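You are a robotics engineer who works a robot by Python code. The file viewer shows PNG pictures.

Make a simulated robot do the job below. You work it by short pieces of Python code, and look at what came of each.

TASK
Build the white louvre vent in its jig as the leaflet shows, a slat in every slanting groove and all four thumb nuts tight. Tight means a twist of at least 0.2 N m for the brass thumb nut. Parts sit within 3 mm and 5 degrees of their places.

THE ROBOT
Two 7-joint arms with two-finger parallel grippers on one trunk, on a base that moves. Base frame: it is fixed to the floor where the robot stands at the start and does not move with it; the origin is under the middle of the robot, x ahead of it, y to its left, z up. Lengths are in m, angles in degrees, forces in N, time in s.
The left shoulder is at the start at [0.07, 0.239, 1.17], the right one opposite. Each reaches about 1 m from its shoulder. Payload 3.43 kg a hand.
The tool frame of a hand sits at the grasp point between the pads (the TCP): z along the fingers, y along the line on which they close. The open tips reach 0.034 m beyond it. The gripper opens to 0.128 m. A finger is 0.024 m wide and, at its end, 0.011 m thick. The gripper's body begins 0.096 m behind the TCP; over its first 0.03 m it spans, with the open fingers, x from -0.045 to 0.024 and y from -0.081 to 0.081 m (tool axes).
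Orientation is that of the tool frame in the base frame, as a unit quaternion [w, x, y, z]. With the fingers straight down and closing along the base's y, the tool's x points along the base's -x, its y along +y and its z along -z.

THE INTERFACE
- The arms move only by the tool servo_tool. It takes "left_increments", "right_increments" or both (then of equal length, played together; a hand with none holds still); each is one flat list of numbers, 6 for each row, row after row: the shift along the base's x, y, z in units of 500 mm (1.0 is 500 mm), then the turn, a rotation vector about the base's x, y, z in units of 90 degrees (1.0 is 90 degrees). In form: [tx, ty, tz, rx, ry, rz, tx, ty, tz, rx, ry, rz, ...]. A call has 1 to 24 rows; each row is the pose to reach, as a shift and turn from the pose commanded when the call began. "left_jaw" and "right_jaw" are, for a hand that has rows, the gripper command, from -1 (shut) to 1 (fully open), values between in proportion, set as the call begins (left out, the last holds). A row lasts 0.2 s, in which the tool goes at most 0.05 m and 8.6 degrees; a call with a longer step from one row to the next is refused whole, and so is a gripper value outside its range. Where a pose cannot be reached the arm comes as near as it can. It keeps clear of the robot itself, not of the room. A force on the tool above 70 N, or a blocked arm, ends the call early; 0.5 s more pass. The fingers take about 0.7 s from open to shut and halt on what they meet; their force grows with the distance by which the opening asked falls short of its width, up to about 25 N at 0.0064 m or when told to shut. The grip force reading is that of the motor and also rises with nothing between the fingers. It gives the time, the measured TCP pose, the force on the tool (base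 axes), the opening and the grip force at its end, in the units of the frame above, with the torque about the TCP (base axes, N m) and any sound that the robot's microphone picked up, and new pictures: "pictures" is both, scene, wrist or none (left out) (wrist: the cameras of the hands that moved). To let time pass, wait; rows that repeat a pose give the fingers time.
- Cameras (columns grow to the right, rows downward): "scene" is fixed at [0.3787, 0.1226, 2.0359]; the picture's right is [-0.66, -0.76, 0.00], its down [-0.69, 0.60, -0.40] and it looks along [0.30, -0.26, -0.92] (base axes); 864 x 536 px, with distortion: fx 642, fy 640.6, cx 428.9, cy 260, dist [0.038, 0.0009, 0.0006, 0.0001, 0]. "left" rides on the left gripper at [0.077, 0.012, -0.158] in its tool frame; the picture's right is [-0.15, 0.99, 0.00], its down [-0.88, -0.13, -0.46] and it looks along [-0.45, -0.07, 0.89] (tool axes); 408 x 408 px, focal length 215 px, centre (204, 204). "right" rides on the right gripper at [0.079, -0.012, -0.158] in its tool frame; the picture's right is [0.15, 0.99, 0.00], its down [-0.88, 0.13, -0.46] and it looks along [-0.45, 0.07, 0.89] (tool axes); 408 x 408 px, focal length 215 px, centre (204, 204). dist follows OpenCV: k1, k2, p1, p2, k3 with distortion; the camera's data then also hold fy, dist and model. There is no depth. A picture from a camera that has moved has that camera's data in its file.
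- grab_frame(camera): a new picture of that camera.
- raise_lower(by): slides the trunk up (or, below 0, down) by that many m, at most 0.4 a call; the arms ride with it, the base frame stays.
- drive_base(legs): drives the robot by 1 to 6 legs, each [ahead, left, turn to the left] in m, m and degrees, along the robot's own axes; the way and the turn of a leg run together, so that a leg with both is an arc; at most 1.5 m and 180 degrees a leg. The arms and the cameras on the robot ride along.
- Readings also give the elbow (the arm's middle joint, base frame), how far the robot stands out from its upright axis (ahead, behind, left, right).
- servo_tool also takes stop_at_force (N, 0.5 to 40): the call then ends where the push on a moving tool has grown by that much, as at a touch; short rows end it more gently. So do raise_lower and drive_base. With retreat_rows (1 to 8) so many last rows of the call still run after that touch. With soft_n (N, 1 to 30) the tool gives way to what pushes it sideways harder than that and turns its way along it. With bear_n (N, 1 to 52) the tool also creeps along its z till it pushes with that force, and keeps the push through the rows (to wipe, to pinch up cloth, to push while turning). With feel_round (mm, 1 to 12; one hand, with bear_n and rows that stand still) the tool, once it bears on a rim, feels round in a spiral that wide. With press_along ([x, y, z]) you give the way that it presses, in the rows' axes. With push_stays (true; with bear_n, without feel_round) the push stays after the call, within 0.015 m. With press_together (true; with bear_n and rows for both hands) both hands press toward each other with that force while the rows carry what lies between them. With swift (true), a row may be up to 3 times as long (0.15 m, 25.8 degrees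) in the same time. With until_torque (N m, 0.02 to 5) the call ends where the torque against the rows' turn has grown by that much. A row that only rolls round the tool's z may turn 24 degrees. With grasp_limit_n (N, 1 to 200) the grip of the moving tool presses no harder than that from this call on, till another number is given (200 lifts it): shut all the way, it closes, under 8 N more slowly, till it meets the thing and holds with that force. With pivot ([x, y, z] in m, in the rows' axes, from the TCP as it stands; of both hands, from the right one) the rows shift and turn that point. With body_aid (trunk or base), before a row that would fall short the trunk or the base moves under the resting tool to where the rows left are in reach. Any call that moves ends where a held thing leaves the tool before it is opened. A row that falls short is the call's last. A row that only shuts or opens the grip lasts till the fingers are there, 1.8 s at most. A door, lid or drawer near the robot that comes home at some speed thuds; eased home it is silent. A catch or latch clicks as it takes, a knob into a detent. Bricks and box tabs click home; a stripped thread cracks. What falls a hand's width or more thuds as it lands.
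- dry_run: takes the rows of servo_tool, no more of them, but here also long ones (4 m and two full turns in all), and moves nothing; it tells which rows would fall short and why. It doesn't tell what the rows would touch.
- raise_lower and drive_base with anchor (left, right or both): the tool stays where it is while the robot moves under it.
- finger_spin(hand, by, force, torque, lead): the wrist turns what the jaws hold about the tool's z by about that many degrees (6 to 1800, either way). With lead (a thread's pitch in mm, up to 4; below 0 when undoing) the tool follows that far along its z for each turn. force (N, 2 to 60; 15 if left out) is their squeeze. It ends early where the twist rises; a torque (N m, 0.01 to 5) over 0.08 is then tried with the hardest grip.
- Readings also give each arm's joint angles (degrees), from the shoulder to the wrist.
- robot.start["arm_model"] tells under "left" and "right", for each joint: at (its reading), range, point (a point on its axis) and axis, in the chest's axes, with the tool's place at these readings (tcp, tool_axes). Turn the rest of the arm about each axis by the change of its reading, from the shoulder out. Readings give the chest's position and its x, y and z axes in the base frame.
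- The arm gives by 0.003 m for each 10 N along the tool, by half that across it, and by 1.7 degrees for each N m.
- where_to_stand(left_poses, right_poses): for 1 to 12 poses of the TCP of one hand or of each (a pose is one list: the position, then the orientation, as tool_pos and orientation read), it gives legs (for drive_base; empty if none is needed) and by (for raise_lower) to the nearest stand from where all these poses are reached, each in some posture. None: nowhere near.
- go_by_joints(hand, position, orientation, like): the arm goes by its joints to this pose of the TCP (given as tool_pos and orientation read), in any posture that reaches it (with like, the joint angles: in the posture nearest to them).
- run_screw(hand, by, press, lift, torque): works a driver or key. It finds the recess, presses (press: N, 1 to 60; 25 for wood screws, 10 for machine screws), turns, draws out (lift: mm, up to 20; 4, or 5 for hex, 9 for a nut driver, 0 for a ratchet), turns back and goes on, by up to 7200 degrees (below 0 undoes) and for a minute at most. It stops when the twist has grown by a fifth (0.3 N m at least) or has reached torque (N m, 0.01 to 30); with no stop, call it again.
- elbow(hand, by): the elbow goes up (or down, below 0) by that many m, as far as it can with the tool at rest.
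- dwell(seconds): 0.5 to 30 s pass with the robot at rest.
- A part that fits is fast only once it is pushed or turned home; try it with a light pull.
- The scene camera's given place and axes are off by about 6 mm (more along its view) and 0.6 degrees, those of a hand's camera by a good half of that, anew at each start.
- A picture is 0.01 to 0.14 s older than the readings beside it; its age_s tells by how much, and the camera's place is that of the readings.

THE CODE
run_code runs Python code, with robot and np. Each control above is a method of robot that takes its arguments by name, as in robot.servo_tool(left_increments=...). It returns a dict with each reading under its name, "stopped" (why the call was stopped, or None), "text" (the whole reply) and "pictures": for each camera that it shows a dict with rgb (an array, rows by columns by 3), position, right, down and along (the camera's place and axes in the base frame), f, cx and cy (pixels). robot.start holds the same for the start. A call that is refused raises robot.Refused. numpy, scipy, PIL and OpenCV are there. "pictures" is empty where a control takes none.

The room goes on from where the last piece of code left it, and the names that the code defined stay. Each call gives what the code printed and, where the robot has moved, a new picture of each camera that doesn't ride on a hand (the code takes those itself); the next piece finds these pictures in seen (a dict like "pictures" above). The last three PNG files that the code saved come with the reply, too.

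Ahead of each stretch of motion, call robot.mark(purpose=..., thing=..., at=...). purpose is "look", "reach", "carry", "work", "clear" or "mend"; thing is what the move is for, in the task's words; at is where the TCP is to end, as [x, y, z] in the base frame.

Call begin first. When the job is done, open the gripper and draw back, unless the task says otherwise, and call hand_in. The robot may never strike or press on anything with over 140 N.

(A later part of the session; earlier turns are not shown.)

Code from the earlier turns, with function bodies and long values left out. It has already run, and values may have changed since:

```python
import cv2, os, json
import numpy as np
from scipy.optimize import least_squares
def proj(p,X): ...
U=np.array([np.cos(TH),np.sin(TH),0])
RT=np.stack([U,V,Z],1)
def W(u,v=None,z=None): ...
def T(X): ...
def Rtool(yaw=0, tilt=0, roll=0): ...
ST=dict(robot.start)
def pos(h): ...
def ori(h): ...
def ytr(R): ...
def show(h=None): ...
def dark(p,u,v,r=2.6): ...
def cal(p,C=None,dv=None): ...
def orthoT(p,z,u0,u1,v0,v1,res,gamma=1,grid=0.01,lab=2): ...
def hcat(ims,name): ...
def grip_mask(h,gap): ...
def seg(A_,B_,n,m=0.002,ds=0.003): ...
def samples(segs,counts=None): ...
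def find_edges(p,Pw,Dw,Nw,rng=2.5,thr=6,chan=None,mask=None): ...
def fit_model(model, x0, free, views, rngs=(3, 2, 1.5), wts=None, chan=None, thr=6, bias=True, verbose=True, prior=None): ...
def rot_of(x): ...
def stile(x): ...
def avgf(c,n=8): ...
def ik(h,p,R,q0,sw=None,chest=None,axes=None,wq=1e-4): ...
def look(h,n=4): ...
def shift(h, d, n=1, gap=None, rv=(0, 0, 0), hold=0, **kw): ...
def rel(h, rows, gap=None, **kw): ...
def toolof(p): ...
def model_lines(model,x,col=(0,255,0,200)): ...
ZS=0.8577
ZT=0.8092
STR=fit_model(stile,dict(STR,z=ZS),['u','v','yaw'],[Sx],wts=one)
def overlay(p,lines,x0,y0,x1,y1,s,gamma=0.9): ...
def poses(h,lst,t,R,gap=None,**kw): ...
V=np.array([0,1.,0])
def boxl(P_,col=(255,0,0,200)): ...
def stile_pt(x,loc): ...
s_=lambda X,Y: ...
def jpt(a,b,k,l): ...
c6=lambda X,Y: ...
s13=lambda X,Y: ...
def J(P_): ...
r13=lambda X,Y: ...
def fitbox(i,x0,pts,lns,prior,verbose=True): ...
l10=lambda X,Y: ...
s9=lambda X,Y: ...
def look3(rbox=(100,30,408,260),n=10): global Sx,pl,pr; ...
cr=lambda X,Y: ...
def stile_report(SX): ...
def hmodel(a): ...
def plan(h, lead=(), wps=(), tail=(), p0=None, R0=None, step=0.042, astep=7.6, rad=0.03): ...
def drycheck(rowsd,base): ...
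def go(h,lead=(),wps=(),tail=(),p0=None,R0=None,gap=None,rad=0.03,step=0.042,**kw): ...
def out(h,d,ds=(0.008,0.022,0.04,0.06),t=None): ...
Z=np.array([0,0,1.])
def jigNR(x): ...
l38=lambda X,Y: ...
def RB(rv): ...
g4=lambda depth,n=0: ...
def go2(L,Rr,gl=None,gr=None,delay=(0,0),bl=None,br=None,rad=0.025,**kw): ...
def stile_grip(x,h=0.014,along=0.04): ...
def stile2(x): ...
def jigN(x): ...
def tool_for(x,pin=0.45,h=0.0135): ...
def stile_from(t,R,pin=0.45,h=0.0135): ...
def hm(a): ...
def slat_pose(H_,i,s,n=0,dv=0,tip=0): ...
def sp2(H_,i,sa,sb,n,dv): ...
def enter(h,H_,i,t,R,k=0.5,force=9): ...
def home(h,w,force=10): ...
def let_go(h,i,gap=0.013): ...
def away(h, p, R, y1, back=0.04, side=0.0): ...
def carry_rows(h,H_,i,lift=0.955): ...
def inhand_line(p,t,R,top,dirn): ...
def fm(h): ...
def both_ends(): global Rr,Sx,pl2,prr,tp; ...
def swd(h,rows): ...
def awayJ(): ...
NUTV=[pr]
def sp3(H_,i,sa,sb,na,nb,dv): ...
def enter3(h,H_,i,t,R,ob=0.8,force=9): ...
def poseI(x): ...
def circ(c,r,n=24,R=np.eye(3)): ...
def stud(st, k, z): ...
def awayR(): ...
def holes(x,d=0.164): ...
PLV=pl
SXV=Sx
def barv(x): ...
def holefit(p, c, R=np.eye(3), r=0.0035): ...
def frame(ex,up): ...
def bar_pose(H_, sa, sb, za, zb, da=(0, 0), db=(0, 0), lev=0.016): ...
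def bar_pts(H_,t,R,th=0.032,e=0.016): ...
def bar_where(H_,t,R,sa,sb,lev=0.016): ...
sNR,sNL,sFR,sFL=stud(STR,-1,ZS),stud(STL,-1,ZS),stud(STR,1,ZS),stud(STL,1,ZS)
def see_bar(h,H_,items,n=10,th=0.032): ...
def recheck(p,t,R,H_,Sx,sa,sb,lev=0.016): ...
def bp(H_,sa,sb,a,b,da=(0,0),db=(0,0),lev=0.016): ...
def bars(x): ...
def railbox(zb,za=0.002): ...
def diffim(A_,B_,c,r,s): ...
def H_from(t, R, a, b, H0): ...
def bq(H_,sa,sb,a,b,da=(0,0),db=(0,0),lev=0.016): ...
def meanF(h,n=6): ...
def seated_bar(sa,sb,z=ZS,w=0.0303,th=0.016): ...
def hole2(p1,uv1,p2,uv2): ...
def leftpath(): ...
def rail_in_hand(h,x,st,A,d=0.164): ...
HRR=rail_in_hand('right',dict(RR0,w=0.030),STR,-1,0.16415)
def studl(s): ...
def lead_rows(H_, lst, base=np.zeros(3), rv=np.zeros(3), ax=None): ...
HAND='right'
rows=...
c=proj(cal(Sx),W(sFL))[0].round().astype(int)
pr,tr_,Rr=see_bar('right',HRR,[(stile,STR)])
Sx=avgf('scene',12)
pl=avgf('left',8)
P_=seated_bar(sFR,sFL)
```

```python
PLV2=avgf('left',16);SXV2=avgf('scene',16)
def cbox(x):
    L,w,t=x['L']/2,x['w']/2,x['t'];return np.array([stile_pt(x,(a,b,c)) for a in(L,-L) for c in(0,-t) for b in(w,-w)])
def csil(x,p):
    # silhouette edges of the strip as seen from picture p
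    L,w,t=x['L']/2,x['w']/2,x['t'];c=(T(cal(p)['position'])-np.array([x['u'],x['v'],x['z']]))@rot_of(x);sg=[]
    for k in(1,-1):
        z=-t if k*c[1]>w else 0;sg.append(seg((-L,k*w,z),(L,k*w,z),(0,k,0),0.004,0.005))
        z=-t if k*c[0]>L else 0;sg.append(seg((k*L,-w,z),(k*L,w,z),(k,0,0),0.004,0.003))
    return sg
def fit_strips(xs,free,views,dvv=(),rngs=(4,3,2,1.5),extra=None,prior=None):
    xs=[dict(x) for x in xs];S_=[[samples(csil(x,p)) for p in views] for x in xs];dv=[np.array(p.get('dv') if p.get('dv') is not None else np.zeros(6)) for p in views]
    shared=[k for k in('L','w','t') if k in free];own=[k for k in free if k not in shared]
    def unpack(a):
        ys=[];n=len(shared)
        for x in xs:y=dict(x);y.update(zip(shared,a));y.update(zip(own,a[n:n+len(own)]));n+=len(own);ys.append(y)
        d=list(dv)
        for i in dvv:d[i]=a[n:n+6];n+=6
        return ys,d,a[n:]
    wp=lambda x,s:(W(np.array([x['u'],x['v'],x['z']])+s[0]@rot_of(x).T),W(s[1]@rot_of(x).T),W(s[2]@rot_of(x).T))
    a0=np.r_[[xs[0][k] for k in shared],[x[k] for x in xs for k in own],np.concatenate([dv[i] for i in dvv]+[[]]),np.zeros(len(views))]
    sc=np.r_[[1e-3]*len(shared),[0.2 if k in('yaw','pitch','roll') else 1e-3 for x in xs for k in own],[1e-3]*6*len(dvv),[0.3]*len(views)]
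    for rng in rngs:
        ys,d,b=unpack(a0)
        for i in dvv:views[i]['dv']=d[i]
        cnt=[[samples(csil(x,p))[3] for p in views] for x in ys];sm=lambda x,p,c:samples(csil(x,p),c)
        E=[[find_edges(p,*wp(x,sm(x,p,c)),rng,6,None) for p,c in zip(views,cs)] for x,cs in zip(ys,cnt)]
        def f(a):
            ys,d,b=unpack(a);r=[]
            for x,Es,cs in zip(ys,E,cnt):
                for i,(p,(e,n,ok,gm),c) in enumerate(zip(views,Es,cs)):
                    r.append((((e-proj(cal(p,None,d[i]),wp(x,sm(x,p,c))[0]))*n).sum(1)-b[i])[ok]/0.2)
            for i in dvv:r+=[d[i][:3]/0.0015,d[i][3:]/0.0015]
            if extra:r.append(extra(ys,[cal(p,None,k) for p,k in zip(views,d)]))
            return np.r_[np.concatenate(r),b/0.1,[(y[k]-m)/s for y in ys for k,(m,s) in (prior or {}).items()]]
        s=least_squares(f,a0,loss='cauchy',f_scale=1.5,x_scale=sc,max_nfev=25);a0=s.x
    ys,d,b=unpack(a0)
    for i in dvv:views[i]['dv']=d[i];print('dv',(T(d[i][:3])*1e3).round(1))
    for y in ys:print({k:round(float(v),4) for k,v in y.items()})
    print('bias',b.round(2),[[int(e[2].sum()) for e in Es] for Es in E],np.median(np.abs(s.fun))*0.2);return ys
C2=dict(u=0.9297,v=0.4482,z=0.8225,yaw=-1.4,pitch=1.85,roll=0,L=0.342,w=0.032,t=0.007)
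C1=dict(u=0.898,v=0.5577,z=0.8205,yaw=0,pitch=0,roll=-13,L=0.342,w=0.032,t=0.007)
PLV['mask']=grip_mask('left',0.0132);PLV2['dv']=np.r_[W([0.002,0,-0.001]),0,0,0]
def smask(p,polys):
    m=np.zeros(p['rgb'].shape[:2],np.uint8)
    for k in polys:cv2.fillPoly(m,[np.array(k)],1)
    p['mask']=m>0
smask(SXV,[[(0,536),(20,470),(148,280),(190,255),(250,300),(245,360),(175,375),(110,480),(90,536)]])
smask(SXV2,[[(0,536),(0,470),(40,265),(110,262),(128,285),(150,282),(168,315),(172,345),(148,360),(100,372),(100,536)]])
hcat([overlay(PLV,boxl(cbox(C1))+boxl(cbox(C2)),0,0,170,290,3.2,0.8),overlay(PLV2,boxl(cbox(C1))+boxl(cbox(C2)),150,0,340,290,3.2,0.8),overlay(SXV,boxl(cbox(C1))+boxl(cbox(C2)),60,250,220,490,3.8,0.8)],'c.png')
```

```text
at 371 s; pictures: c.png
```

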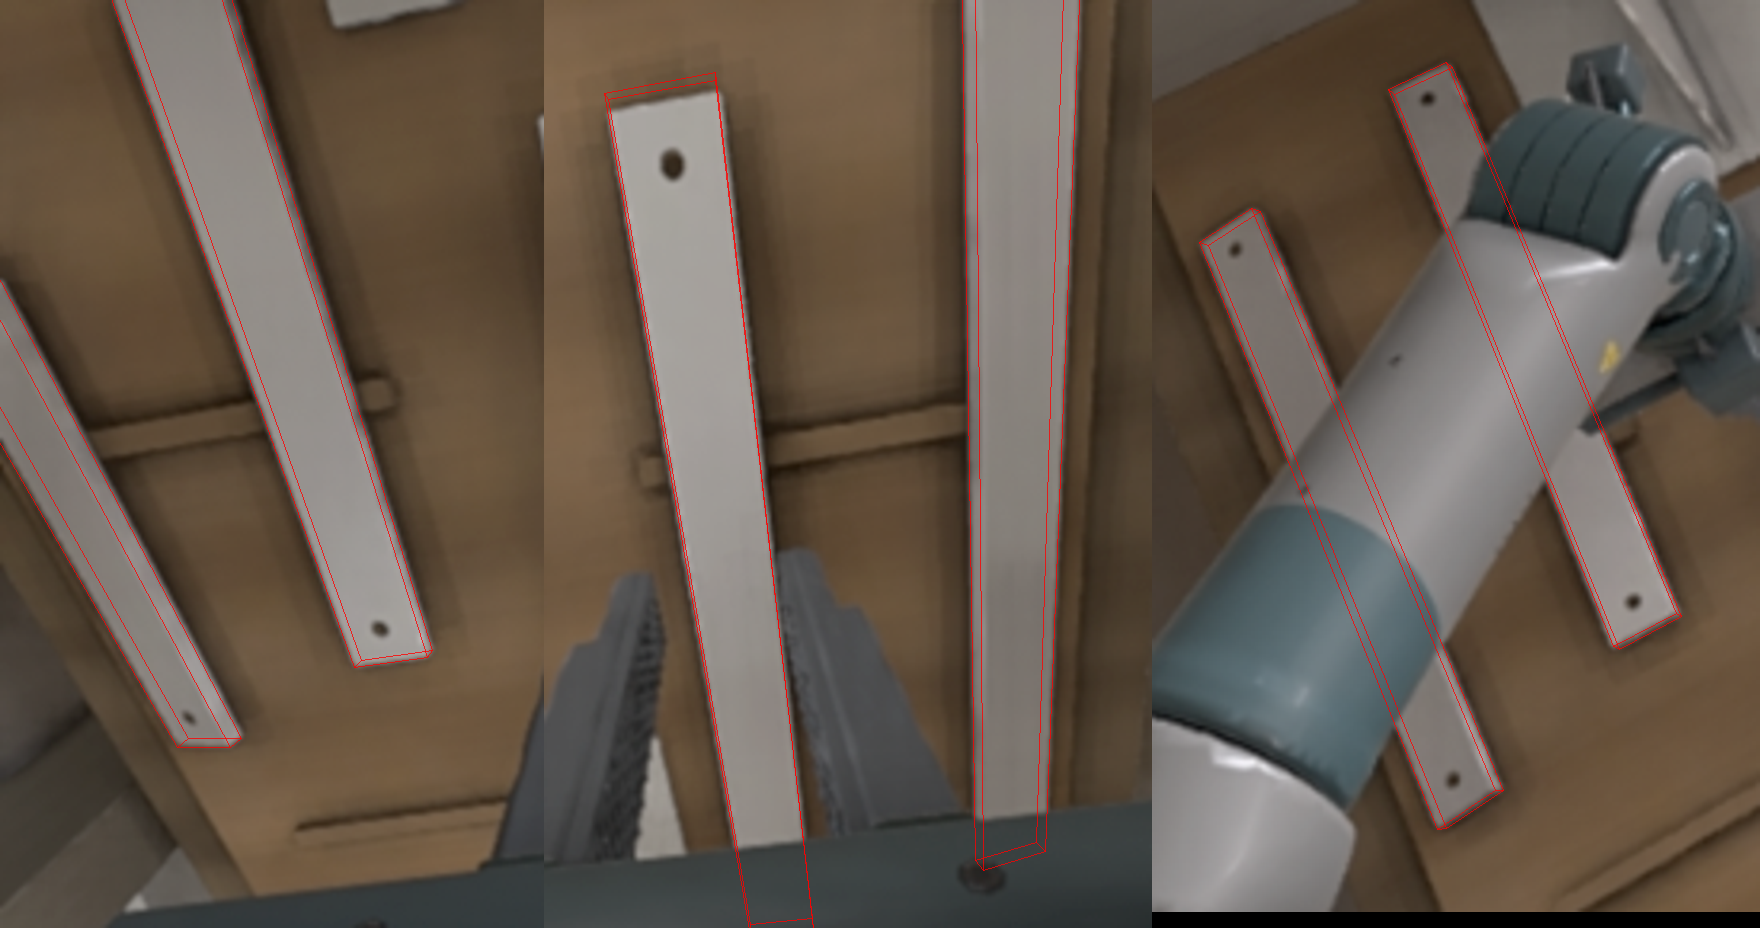

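```python
PLV2['dv']=np.r_[W([-0.0025,0,-0.001]),0,0,0]
def spot(p,X,r=3.2):
    uv=proj(cal(p),W(X))[0];d=dark(p,*uv,r);d=dark(p,*d,r);return dark(p,*d,r)
views=[PLV,PLV2,SXV,SXV2]
hob=[(1,-1,0),(0,-1,0),(1,-1,1),(0,1,2),(0,-1,2),(1,1,2),(1,-1,2)]
hob=[(j,k,i,spot(views[i],stile_pt([C1,C2][j],(k*0.155,0,0)),4.5 if i==1 else 3.2)) for j,k,i in hob]
def extra(ys,qs): return np.concatenate([(proj(qs[i],W(stile_pt(ys[j],(k*0.155,0,0))))[0]-d)/0.1 for j,k,i,d in hob])
C1,C2=fit_strips([C1,C2],['u','v','z','yaw','pitch','roll','L','w','t'],views,dvv=[1],extra=extra)
print(extra([C1,C2],[cal(p) for p in views]).round(1)/10)
for x in(C1,C2):print(cbox(x)[:,2].round(4))
hcat([overlay(PLV,boxl(cbox(C1))+boxl(cbox(C2)),0,0,170,290,3.2,0.8),overlay(PLV2,boxl(cbox(C1))+boxl(cbox(C2)),150,0,340,290,3.2,0.8),overlay(SXV,boxl(cbox(C1))+boxl(cbox(C2)),60,250,220,490,3.8,0.8)],'d.png')
```

```text
dv [-0.4  0.6 -3.9]
{'u': 0.8996, 'v': 0.5582, 'z': 0.818, 'yaw': -0.2133, 'pitch': -0.2063, 'roll': -13.4239, 'L': 0.3403, 'w': 0.0326, 't': 0.0059}
{'u': 0.9317, 'v': 0.4491, 'z': 0.8192, 'yaw': -1.4981, 'pitch': 1.8437, 'roll': -1.1663, 'L': 0.3403, 'w': 0.0326, 't': 0.0059}
bias [ 0.35  0.11 -0.04 -0.04] [[63, 99, 76, 81], [85, 94, 69, 84]] 0.06632685276050324
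[-0.94 -2.62 -0.52 -1.89  0.14 -0.07  0.27 -0.23  0.04 -0.4  -0.03  0.07 -0.41 -0.33]
[0.8148 0.8224 0.8091 0.8167 0.8136 0.8212 0.8079 0.8155]
[0.8134 0.8141 0.8075 0.8082 0.8243 0.825  0.8185 0.8192]
at 371 s; pictures: d.png
```

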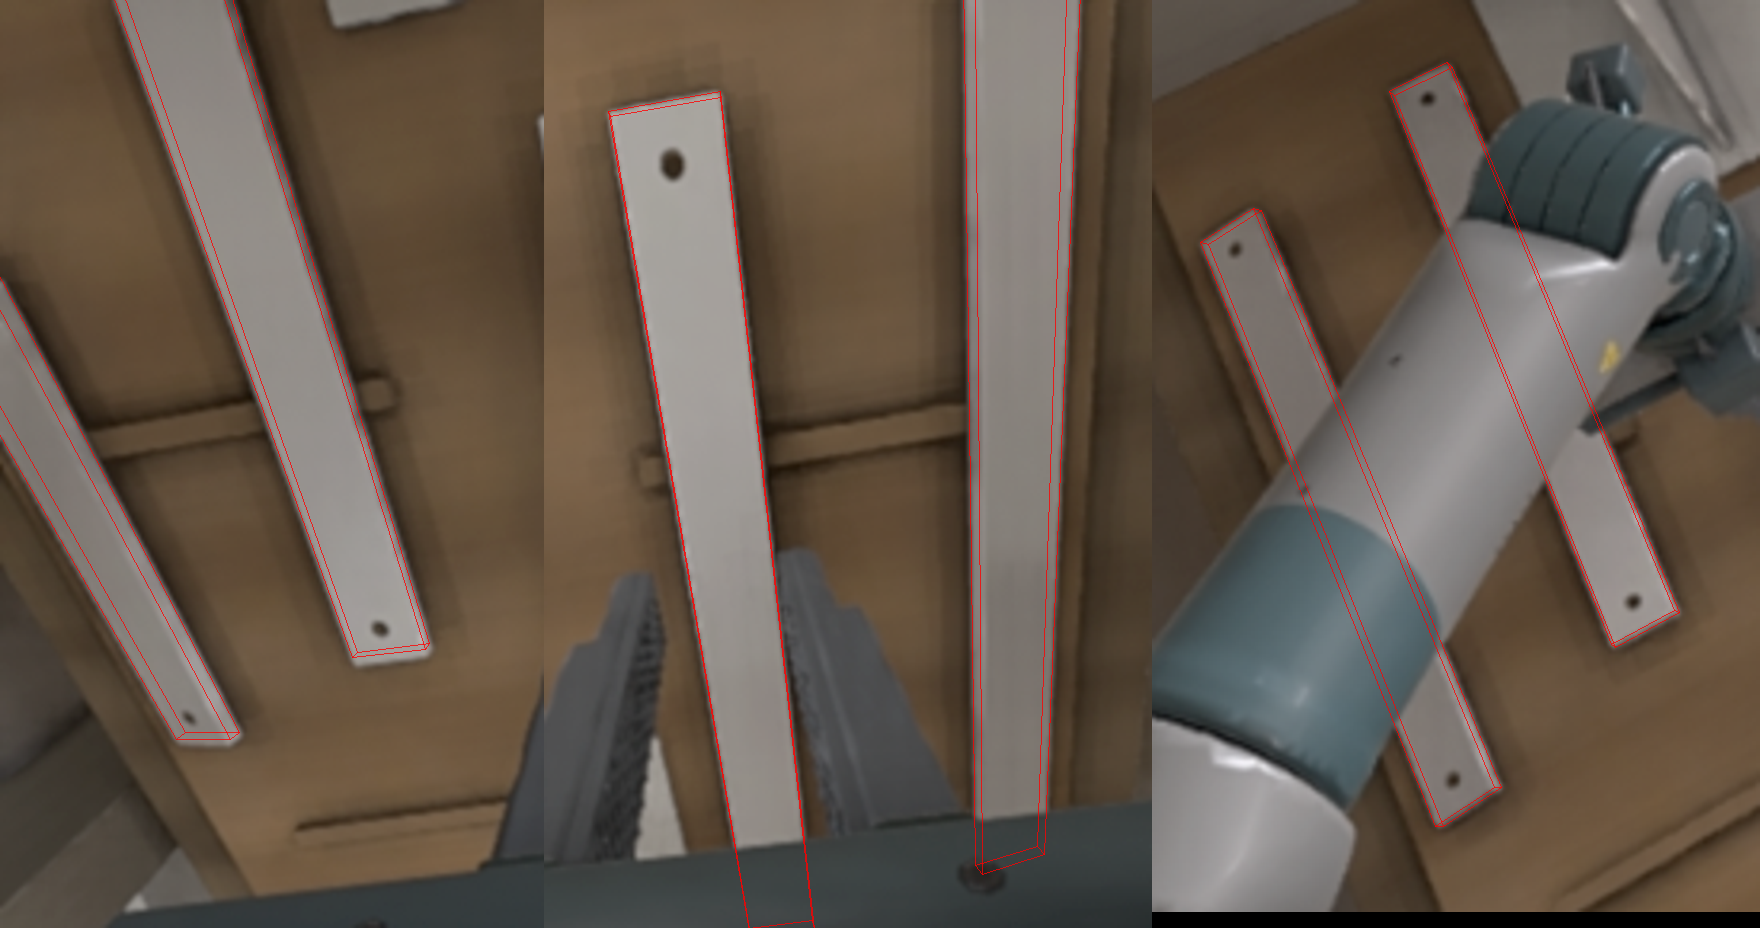

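```python
C2=dict(u=0.9297,v=0.4482,z=0.8222,yaw=-1.45,pitch=1.95,roll=0,L=0.340,w=0.032,t=0.006)
C1=dict(u=0.898,v=0.5577,z=0.8202,yaw=-0.1,pitch=0,roll=-13,L=0.340,w=0.032,t=0.006)
PLV2['dv']=np.r_[W([-0.003,0,-0.001]),0,0,0]
def extra2(ys,qs): return np.r_[extra(ys,qs)*0.5,extra(ys,qs)*0.5,extra(ys,qs)*0.5,extra(ys,qs)*0.5,(cbox(ys[0])[[2,6],2]-ZT)/0.0007,(cbox(ys[1])[[2,3],2]-ZT)/0.0007]
C1,C2=fit_strips([C1,C2],['u','v','z','yaw','pitch','roll','L','w','t'],views,dvv=[1],extra=extra2,rngs=(2.5,2,1.5))
print(extra([C1,C2],[cal(p) for p in views]).round(1)/10)
for x in(C1,C2):print(cbox(x)[:,2].round(4))
hcat([overlay(PLV,boxl(cbox(C1))+boxl(cbox(C2)),0,0,170,290,3.2,0.8),overlay(PLV2,boxl(cbox(C1))+boxl(cbox(C2)),150,0,340,290,3.2,0.8),overlay(SXV,boxl(cbox(C1))+boxl(cbox(C2)),60,250,220,490,3.8,0.8)],'c.png')
```

```text
dv [-0.9  0.6 -3.7]
{'u': 0.8994, 'v': 0.5581, 'z': 0.8179, 'yaw': -0.2401, 'pitch': -0.2654, 'roll': -12.584, 'L': 0.3402, 'w': 0.0327, 't': 0.0054}
{'u': 0.9315, 'v': 0.449, 'z': 0.8192, 'yaw': -1.548, 'pitch': 1.7396, 'roll': -0.5367, 'L': 0.3402, 'w': 0.0327, 't': 0.0054}
bias [ 0.35  0.11 -0.04 -0.05] [[63, 99, 76, 81], [85, 94, 69, 85]] 0.07295695808142509
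[-0.79 -2.58 -0.3  -1.89  0.12 -0.12  0.37 -0.2   0.18 -0.3   0.03  0.04 -0.3  -0.23]
[0.8151 0.8222 0.8098 0.8169 0.8135 0.8207 0.8083 0.8154]
[0.8139 0.8142 0.8085 0.8088 0.8242 0.8245 0.8188 0.8191]
at 371 s; pictures: c.png
```

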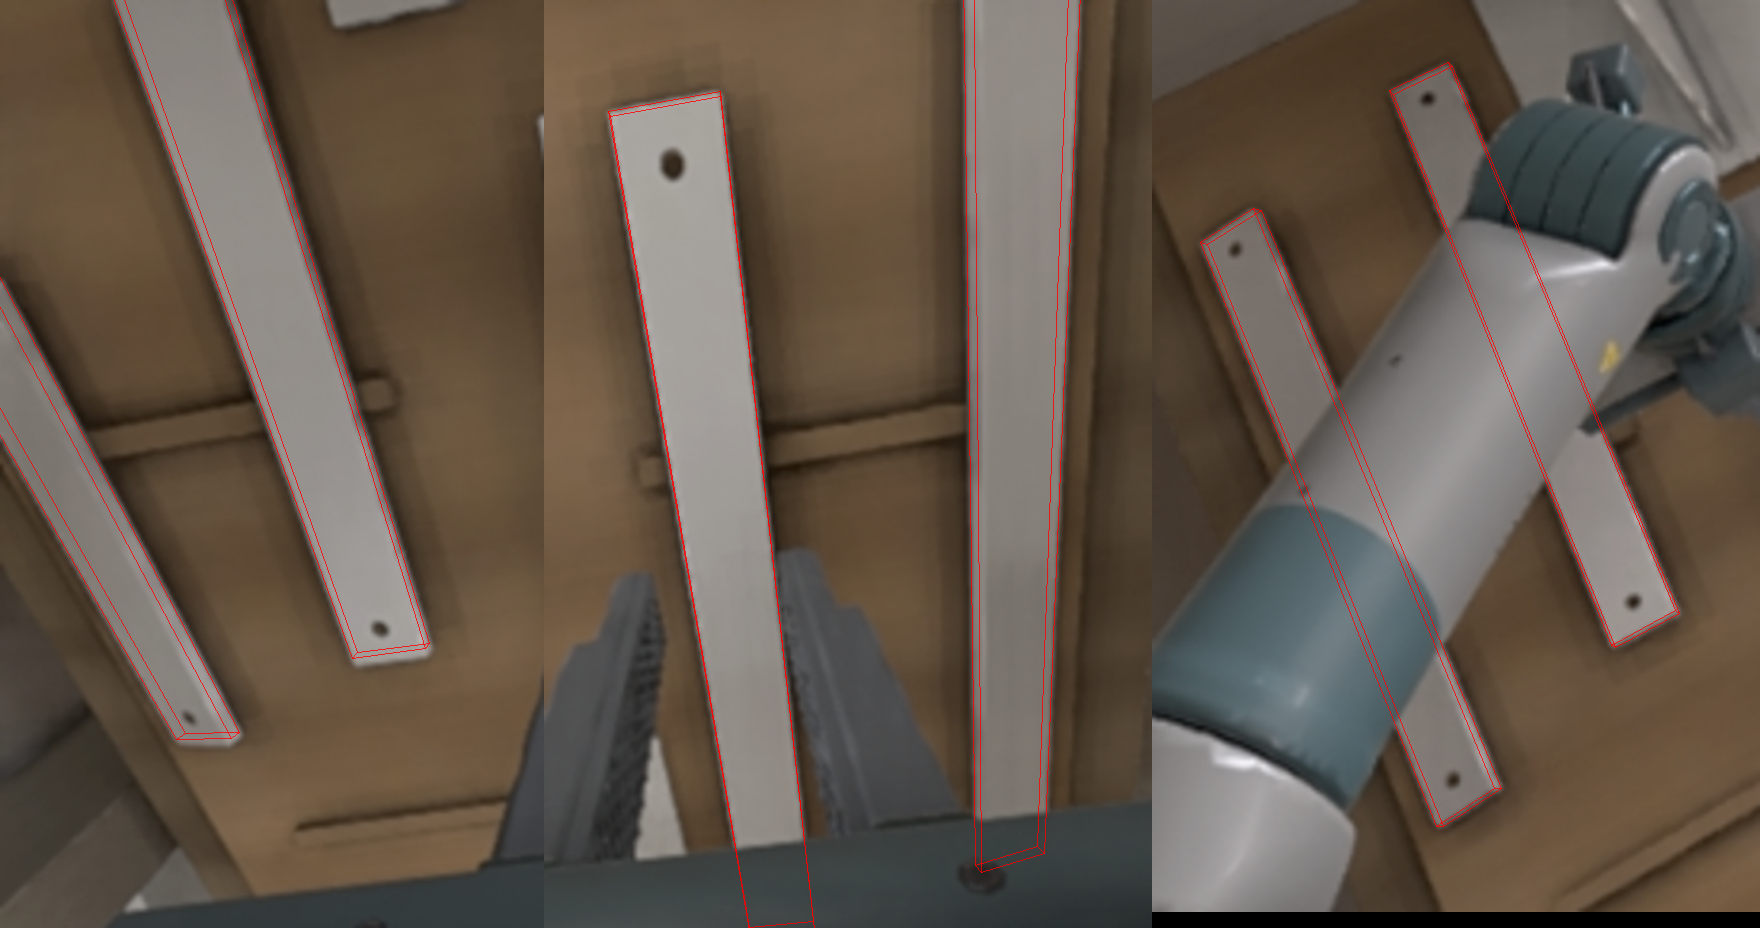

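```python
tl,Rl=toolof(PLV2);print('left located',T(tl).round(4),ytr(Rl),'reading',T(pos('left')).round(4))
Fb=rot_of(dict(C2,roll=0));RgC=RT@Fb@np.diag([-1.,1,-1]);pgC=stile_pt(C2,(-0.155+0.116,0,0.034-0.0075));print(pgC,ytr(RgC))
t_=T(tl);ll=[(pgC+(t_-pgC)*[g,g,f],RgC) for f,g in((0.92,0.6),(0.76,0.3),(0.56,0),(0.36,0),(0.2,0),(0.11,0),(0.06,0))]
N4=np.array([0.6142,-0.5343,0.8234]);RN=Rtool(91)
def rightpath():
    lead=out('right',Z,(0.004,0.012,0.024,0.04))
    return lead,[(lead[-1][0]+[-0.008,-0.006,0.025],RN),(np.array([0.83,-0.17,0.955]),RN),(np.array([0.70,-0.40,0.95]),RN),(N4+[0.012,0.02,0.10],RN),(N4+[0,0,0.07],RN)],()
rows=plan('right',*rightpath());print(swd('right',rows));drycheck({'right':rows},{'right':(pos('right'),ori('right'))})
robot.mark(purpose='clear',thing='second rail',at=list(W(T(pos('right'))+[0,0,0.04])))
shift('right',(0,0,0.0012),gap=0.042);show('right')
robot.mark(purpose='reach',thing='cover strip (left hand) and first thumb nut (right hand)',at=list(W(pgC)))
go2((ll,(),()),rightpath(),gl=0.046,delay=(0,0),bl=(tl,Rl));show('left');show('right')
Sx=avgf('scene',10);pl=avgf('left',12);pr=avgf('right',10)
hcat([overlay(pl,boxl(cbox(C2)),60,0,340,280,3),overlay(pr,[],100,60,300,260,4.2)],'d.png')
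```

```text
left located [0.8945 0.4476 0.9131] [-1.17 -1.67 -0.21] reading [0.8923 0.4464 0.916 ]
[0.89331869 0.45028357 0.84688488] [-1.55 -1.74  0.05]
[0.703 0.701 0.699 0.697 0.671 0.644 0.614 0.588 0.56  0.537 0.512 0.491 0.471 0.455 0.441 0.431 0.423 0.42  0.42  0.425 0.431]
right uvz [0.9229 0.0076 0.8754] yaw,tilt,roll [91.42 -0.07 -0.09] F [-0.  -0.3  2.9] M [-0.02  0.05 -0.02] gap 0.0415 g 0.0 
   q [80.4, 1.6, -96.5, 58.2, 85.1, -79.1, -33.6] elbow [ 0.714 -0.258  1.179]
t 371.7 stopped None chest [ 0.228 -0.037  1.254]
left uvz [0.8919 0.4516 0.8519] yaw,tilt,roll [-1.66 -2.18 -0.04] F [-0.1 -0.3 -0.5] M [ 0.01 -0.02 -0.01] gap 0.0457 g 0.1 
   q [86.0, 49.4, -111.4, 66.6, -81.8, 68.4, -165.9] elbow [0.59  0.506 1.22 ]
t 377.4 stopped None chest [ 0.226 -0.039  1.253]
right uvz [ 0.6145 -0.5332  0.8924] yaw,tilt,roll [90.94  0.02 -0.16] F [-0.4  1.6 -0.3] M [-0.01  0.02  0.  ] gap 0.0417 g 0.1 
   q [81.0, 87.7, -102.5, 123.8, 77.1, -72.4, -52.6] elbow [ 0.344 -0.703  1.239]
t 377.4 stopped None chest [ 0.226 -0.039  1.253]
at 377 s; pictures: scene, d.png
```

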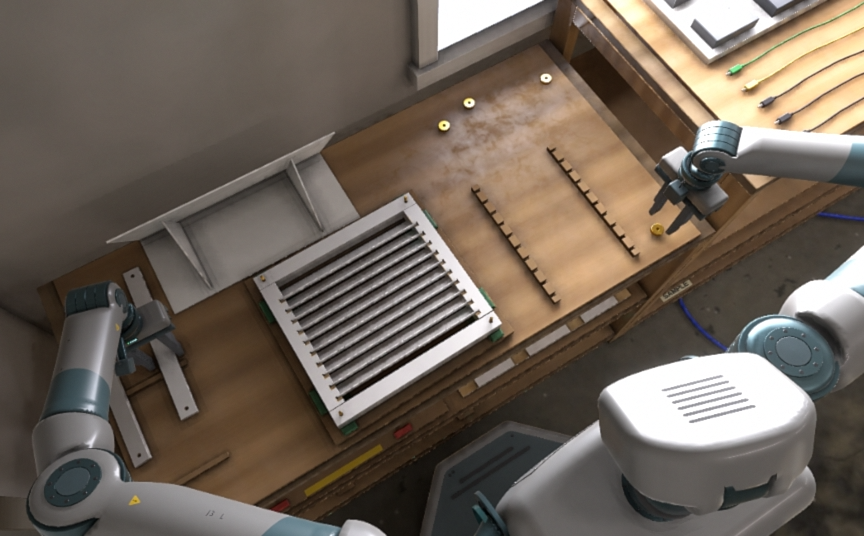

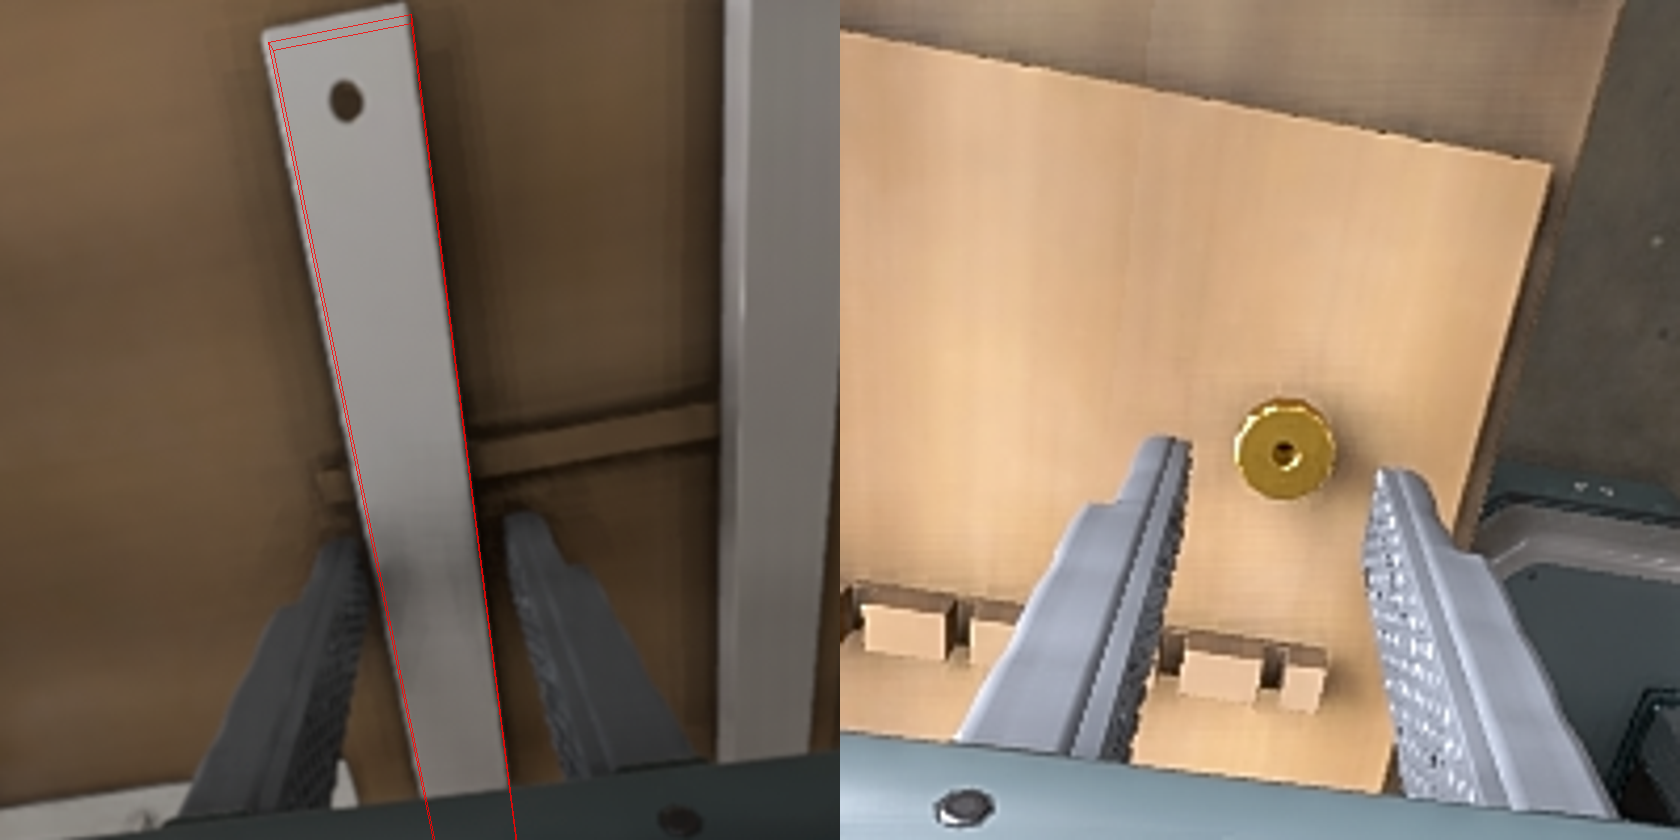

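```python
PLV3=pl;NUTV.append(pr)
tl,Rl=toolof(pl);print(T(tl).round(4),ytr(Rl))
x=fit_model(barv,dict(C2,A=-1,roll=0),['u','v','yaw','w'],[pl],rngs=(5,3,1.5),bias=False);print((W(stile_pt(x,(-0.039,0,0)))-tl)@Rl)
x=fit_model(barv,dict(x,w=0.032),['u','v','yaw','z','pitch'],[pl],rngs=(2,1.5),bias=False);print((W(stile_pt(x,(-0.039,0,0)))-tl)@Rl)
x=fit_model(barv,dict(x,w=0.032,pitch=1.85),['u','v','yaw','z'],[pl],rngs=(2,1.5),bias=False);print((W(stile_pt(x,(-0.039,0,0)))-tl)@Rl)
pl['dv']=np.r_[W([0.003,0,-0.002]),0,0,0];views=[PLV,PLV2,SXV,SXV2,pl]
C1,C2=fit_strips([C1,C2],['u','v','z','yaw','pitch','roll','L','w','t'],views,dvv=[0,1,4],extra=extra2,rngs=(4,2.5,1.5))
print(extra([C1,C2],[cal(p) for p in views]).round(1)/10)
tl,Rl=toolof(pl);print(T(tl).round(4),(W(stile_pt(C2,(-0.039,0,0)))-tl)@Rl)
orthoT(Sx,ZS,0.56,0.98,-0.16,0.27,0.0005,0.9,0.1,1).save('b.png')
```

```text
[0.8932 0.4519 0.8531] [-1.67 -1.93 -0.07]
{'u': 0.9291, 'v': 0.4482, 'yaw': -1.5, 'w': 0.0334} bias [0.] n [85] med 0.07
[ 0.00192939 -0.00272116  0.03278592]
{'u': 0.9316, 'v': 0.4487, 'yaw': -1.48, 'z': 0.8273, 'pitch': 1.51} bias [-0.] n [82] med 0.07
[-0.00030759 -0.00214353  0.02473532]
{'u': 0.9317, 'v': 0.4487, 'yaw': -1.51, 'z': 0.8268} bias [0.] n [83] med 0.08
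[-0.00046946 -0.0021623   0.02500097]
dv [ 2.9  0.1 -0.2]
dv [-1.2 -0.2 -1.6]
dv [-0.4 -0.1 -1.4]
{'u': 0.8989, 'v': 0.5579, 'z': 0.8198, 'yaw': -0.1177, 'pitch': -0.0292, 'roll': -14.3136, 'L': 0.3397, 'w': 0.0323, 't': 0.0067}
{'u': 0.9304, 'v': 0.4485, 'z': 0.8223, 'yaw': -1.455, 'pitch': 2.0895, 'roll': -0.8225, 'L': 0.3397, 'w': 0.0323, 't': 0.0067}
bias [ 0.22  0.2  -0.02 -0.03  0.13] [[73, 101, 75, 81, 77], [94, 94, 69, 84, 83]] 0.0729013291560038
[-0.14 -0.08  0.15 -0.07  0.11 -0.18  0.12 -0.19 -0.1  -0.33 -0.09  0.   -0.48 -0.35]
[0.8928 0.4519 0.8516] [ 0.00040986 -0.00233964  0.02792233]
at 377 s; pictures: b.png
```

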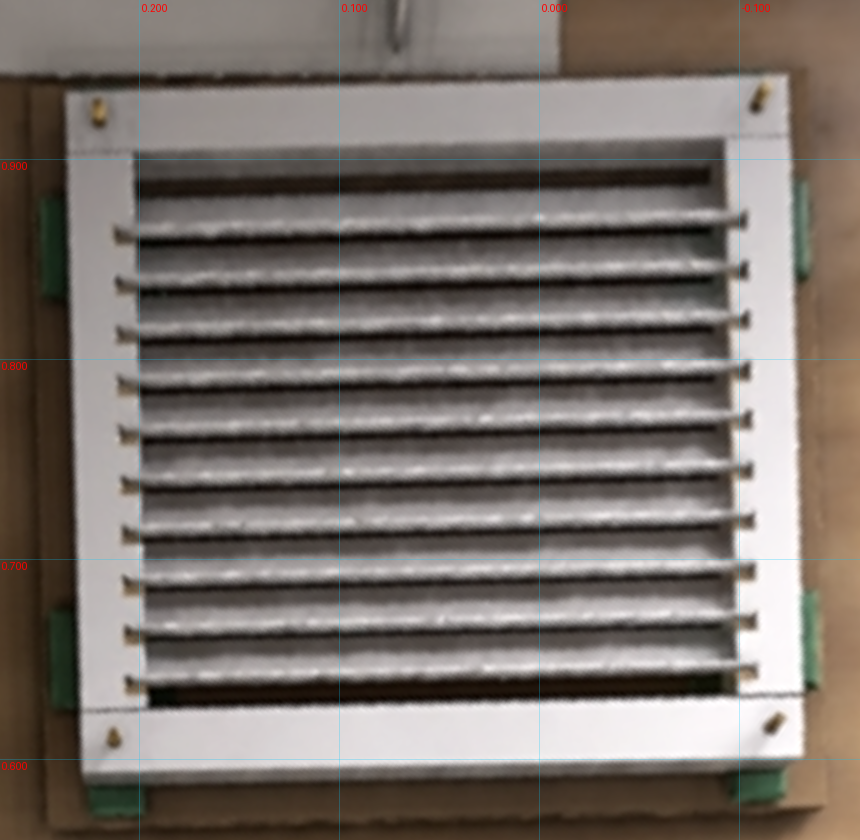

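```python
rel('left',[((0,-0.0012,-0.0008),(0,0,0)),((0,-0.0023,-0.002),(0,0,0.15))],stop_at_force=3)
shift('left',(0,0,0),gap=0);show('left')
def strip_in_hand(h,x,A,t0,w=0.032,d=0.155):
    p,t,R=look(h,12);p['dv']=np.r_[t0,0,0,0];t,R=toolof(p);print(T(t).round(4),ytr(R))
    x=fit_model(barv,dict(x,A=A),['u','v','yaw','w'],[p],rngs=(5,3,1.5),bias=False)
    c,r,m=holefit(p,stile_pt(x,(A*d,0,0)),rot_of(x));print('hole',c.round(4),r,m,'model',stile_pt(x,(A*d,0,0)).round(4))
    ex=rot_of(x)[:,0]*A;H_=dict(A=(W(c)-t)@R,B=(W(c-2*d*ex)-t)@R,up=W(rot_of(x)[:,2])@R,pic=p,w=w,x=x,mid=0.003);print('A',H_['A'].round(4),'B',H_['B'].round(4),'up',H_['up'].round(4))
    overlay(p,model_lines(barv,x)+[(circ(c,r,R=rot_of(x)),(255,0,0,200))],110,0,300,240,4.2).save('c.png');return H_
HC2=strip_in_hand('left',dict(C2,roll=0),-1,pl['dv'][:3])
```

```text
left uvz [0.8925 0.4492 0.8506] yaw,tilt,roll [-1.67 -2.07  0.08] F [ 0.   0.  -0.7] M [ 0.01 -0.07 -0.02] gap 0.0315 g 24.6 
   q [85.9, 49.3, -111.4, 66.9, -82.0, 68.2, -165.5] elbow [0.589 0.501 1.219]
t 378.9 stopped None chest [ 0.226 -0.039  1.253]
[0.893  0.4489 0.8499] [-1.61 -2.03  0.06]
{'u': 0.9309, 'v': 0.4479, 'yaw': -1.52, 'w': 0.0325} bias [0.] n [59] med 0.07
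hole [0.7761 0.4518 0.828 ] 0.003775161803679996 0.03804310329197824 model [0.776 0.452 0.828]
A [ 0.1161 -0.0003  0.026 ] B [-0.1939  0.0002  0.0264] up [-0.001   0.0001 -1.    ]
at 379 s; pictures: scene, c.png
```

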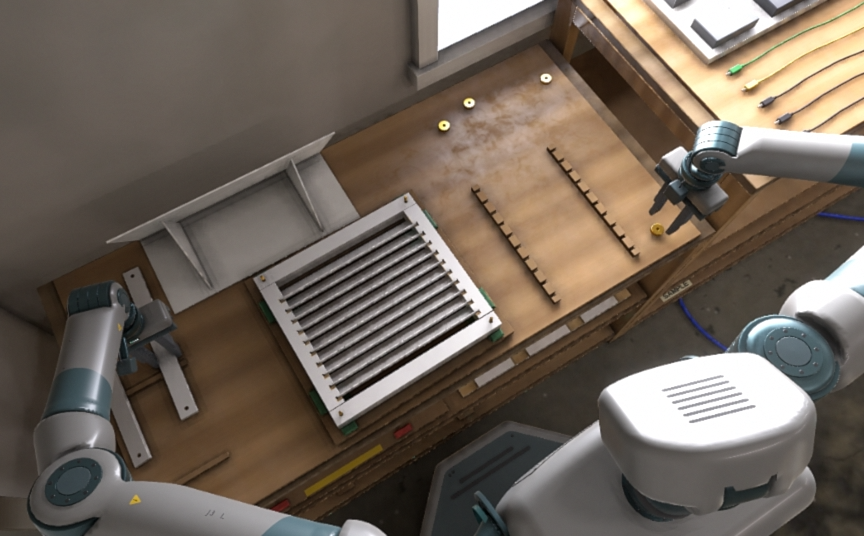

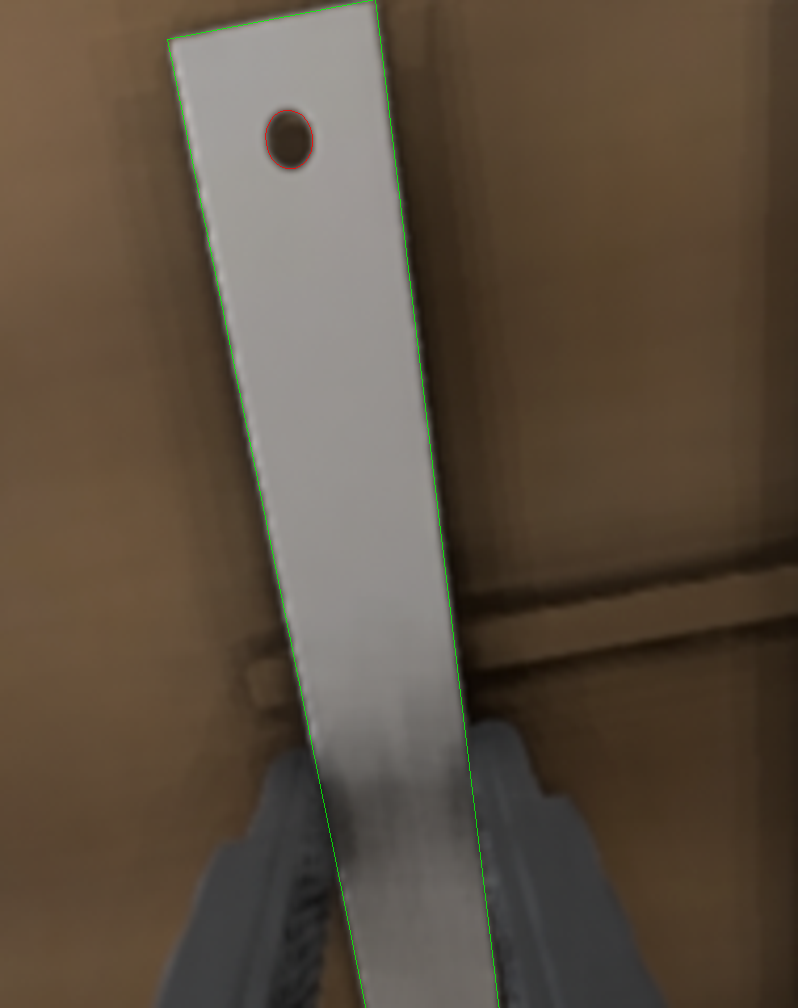

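```python
TC=0.0063
p,R=bp(HC2,sNR,sFR,12,16,lev=TC);print(p,ytr(R))
t_=T(pos('left'));lead=out('left',Z,(0.006,0.02,0.042,0.066))
w=[(t_+[-0.012,-0.004,0.09],Rtool(1)),(np.array([0.815,0.385,0.95]),Rtool(12)),(np.array([0.765,0.27,0.95]),Rtool(16)),(np.array([0.74,0.08,0.95]),Rtool(8)),(p+[0,0.03,0.028],Rtool(2)),(p+[0,0.002,0.016],R)]
tail=[(p+[0,0,0.006],R),(p,R)]
rows=plan('left',lead,w,tail,rad=0.025);print(len(rows));q=np.array(ST['left_joint angles'])
for p_,R_ in rows:
    P_=bar_pts(HC2,p_,R_,TC,0.015);q,e,el=ik('left',p_,R_,q)
    print(T(p_).round(3),'far corners',P_[4].round(3),P_[5].round(3),'el',el,q[6])
drycheck({'left':rows},{'left':(pos('left'),ori('left'))})
```

```text
[ 0.73201869 -0.11267124  0.92235245] [1.25 0.8  0.02]
22
[0.892 0.449 0.857] far corners [1.1   0.427 0.823] [1.101 0.459 0.823] el [0.594 0.506 1.221] -165.4
[0.892 0.449 0.871] far corners [1.1   0.427 0.837] [1.101 0.459 0.837] el [0.591 0.509 1.228] -165.0
[0.892 0.449 0.893] far corners [1.1   0.427 0.859] [1.101 0.459 0.859] el [0.588 0.513 1.24 ] -164.5
[0.892 0.449 0.917] far corners [1.1   0.427 0.883] [1.101 0.459 0.883] el [0.585 0.516 1.251] -164.0
[0.869 0.435 0.941] far corners [1.079 0.429 0.914] [1.077 0.461 0.914] el [0.56  0.537 1.267] -153.1
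[0.842 0.41  0.946] far corners [1.051 0.421 0.92 ] [1.047 0.453 0.92 ] el [0.547 0.548 1.272] -141.9
[0.815 0.38  0.95 ] far corners [1.023 0.407 0.923] [1.016 0.438 0.923] el [0.539 0.553 1.275] -130.4
[0.796 0.342 0.95 ] far corners [1.003 0.376 0.924] [0.996 0.407 0.924] el [0.545 0.549 1.277] -121.4
[0.781 0.308 0.95 ] far corners [0.988 0.346 0.924] [0.979 0.377 0.924] el [0.555 0.541 1.279] -113.8
[0.767 0.269 0.95 ] far corners [0.972 0.31  0.924] [0.964 0.341 0.924] el [0.571 0.528 1.28 ] -105.9
[0.759 0.228 0.95 ] far corners [0.966 0.264 0.924] [0.958 0.295 0.924] el [0.593 0.507 1.281] -100.8
[0.754 0.187 0.95 ] far corners [0.961 0.216 0.924] [0.954 0.248 0.924] el [0.617 0.481 1.282] -96.6
[0.749 0.149 0.95 ] far corners [0.957 0.173 0.924] [0.951 0.205 0.924] el [0.638 0.454 1.282] -93.3
[0.744 0.108 0.95 ] far corners [0.952 0.126 0.924] [0.947 0.157 0.924] el [0.66  0.421 1.281] -90.0
[0.739 0.066 0.95 ] far corners [0.949 0.078 0.924] [0.944 0.11  0.924] el [0.679 0.385 1.28 ] -87.4
[0.737 0.029 0.95 ] far corners [0.947 0.035 0.924] [0.943 0.067 0.924] el [0.694 0.351 1.279] -85.9
[ 0.735 -0.013  0.95 ] far corners [ 0.945 -0.012  0.924] [0.942 0.02  0.924] el [0.706 0.311 1.277] -84.8
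[ 0.733 -0.055  0.95 ] far corners [ 0.943 -0.059  0.924] [ 0.941 -0.027  0.924] el [0.715 0.271 1.275] -84.5
[ 0.732 -0.091  0.946] far corners [ 0.942 -0.101  0.921] [ 0.941 -0.069  0.921] el [0.719 0.235 1.27 ] -84.4
[ 0.732 -0.111  0.938] far corners [ 0.942 -0.122  0.915] [ 0.941 -0.09   0.915] el [0.72  0.215 1.264] -84.2
[ 0.732 -0.113  0.928] far corners [ 0.942 -0.124  0.905] [ 0.941 -0.092  0.905] el [0.721 0.212 1.258] -84.2
[ 0.732 -0.113  0.922] far corners [ 0.942 -0.124  0.899] [ 0.941 -0.092  0.899] el [0.721 0.212 1.254] -84.2
at 379 s; pictures: scene
```

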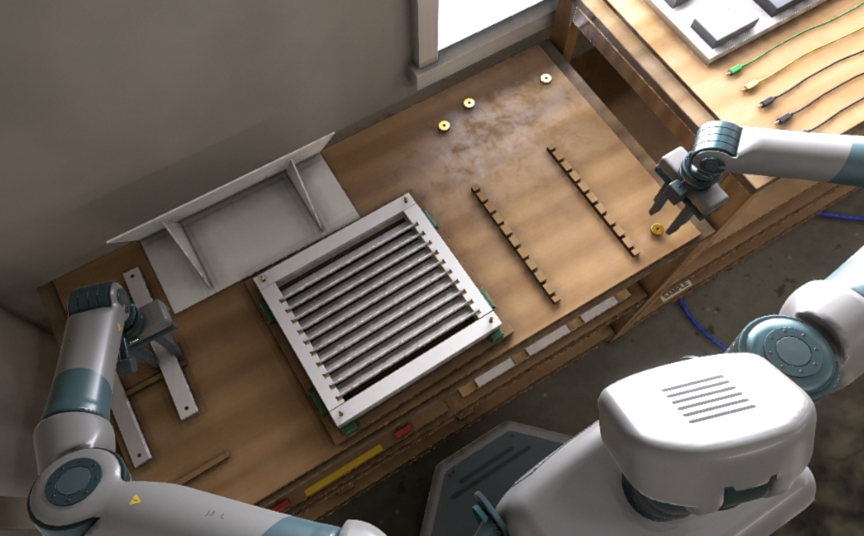

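```python
w=[(t_+[-0.012,-0.004,0.09],Rtool(2)),(np.array([0.805,0.385,0.95]),Rtool(20)),(np.array([0.745,0.27,0.95]),Rtool(24)),(np.array([0.73,0.08,0.95]),Rtool(11)),(p+[0,0.03,0.028],Rtool(2)),(p+[0,0.002,0.016],R)]
rows=plan('left',lead,w,tail,rad=0.025);q=np.array(ST['left_joint angles']);worst=0;elv=0
for p_,R_ in rows:
    P_=bar_pts(HC2,p_,R_,TC,0.015);q,e,el=ik('left',p_,R_,q);elv=max(elv,el[1])
    for k in(4,5):
        if P_[k][1]<0.37:worst=max(worst,P_[k][0])
print(worst,elv);assert worst<0.965 and elv<0.572
robot.mark(purpose='carry',thing='first cover strip',at=list(W(p-[0,0,0.03])))
go('left',lead,w,tail,rad=0.025);show('left')
def rails(x):
    # both rails' free edges and the frame's outline, in the bench frame
    sg=[]
    for a,b,s in((sNR,sNL,-1),(sFR,sFL,1)):
        for k,m0 in((s,-0.014),(-s,0.02)):
            sg.append(seg(a+V*m0+U*k*0.015+U*x.get('d%d'%s,0),b-V*m0+U*k*0.015+U*x.get('d%d'%s,0),U*k,0.004,0.005))
    return sg,np.zeros(3),np.eye(3)
pl,tl,Rl=see_bar('left',HC2,[(stile,STR)],th=TC);bar_where(HC2,tl,Rl,sNR,sFR,TC)
Sx=avgf('scene',16);recheck(pl,tl,Rl,HC2,Sx,sNR,sFR)
P_=bar_pts(HC2,tl,Rl,TC,0.015)
hcat([overlay(pl,boxl(P_)+model_lines(stile,STR)+model_lines(rails,{})+[(circ(T(tl+Rl@HC2['A']),0.0037),(255,0,0,200))],60,0,408,270,3),overlay(Sx,boxl(P_),380,170,540,350,4.5)],'d.png')
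```

```text
0.94850762481246 0.558
left uvz [ 0.7311 -0.1146  0.9221] yaw,tilt,roll [ 1.44  0.47 -0.07] F [ 0.4 -0.1 -1.9] M [-0.01  0.03 -0.04] gap 0.0315 g 24.6 
   q [91.7, 5.7, -107.0, 100.7, -92.2, 73.0, -83.5] elbow [0.718 0.215 1.259]
t 384.0 stopped None chest [ 0.225 -0.043  1.255]
view shift mm [0. 0. 0.] deg [0. 0. 0.] bias 0.00 n [0] med 0.00
[ 0.73169538 -0.11437562  0.92222795] [ 1.44  0.51 -0.11]
  hole A: dU -0.5 dV -2.2, mouth over tip 12.5, top over stile 37.5  hole B: dU -0.5 dV -1.1, mouth over tip 14.9, top over stile 39.9  roll 0.13
hand cam: hole A off model (U,V) mm 0.38 0.2 r 0.00403 0.078116947355628
scene: hole A off model (U,V) mm [-1.21 -0.55]
scene: hole B off model (U,V) mm [-0.68  0.6 ]
at 384 s; pictures: scene, d.png
```

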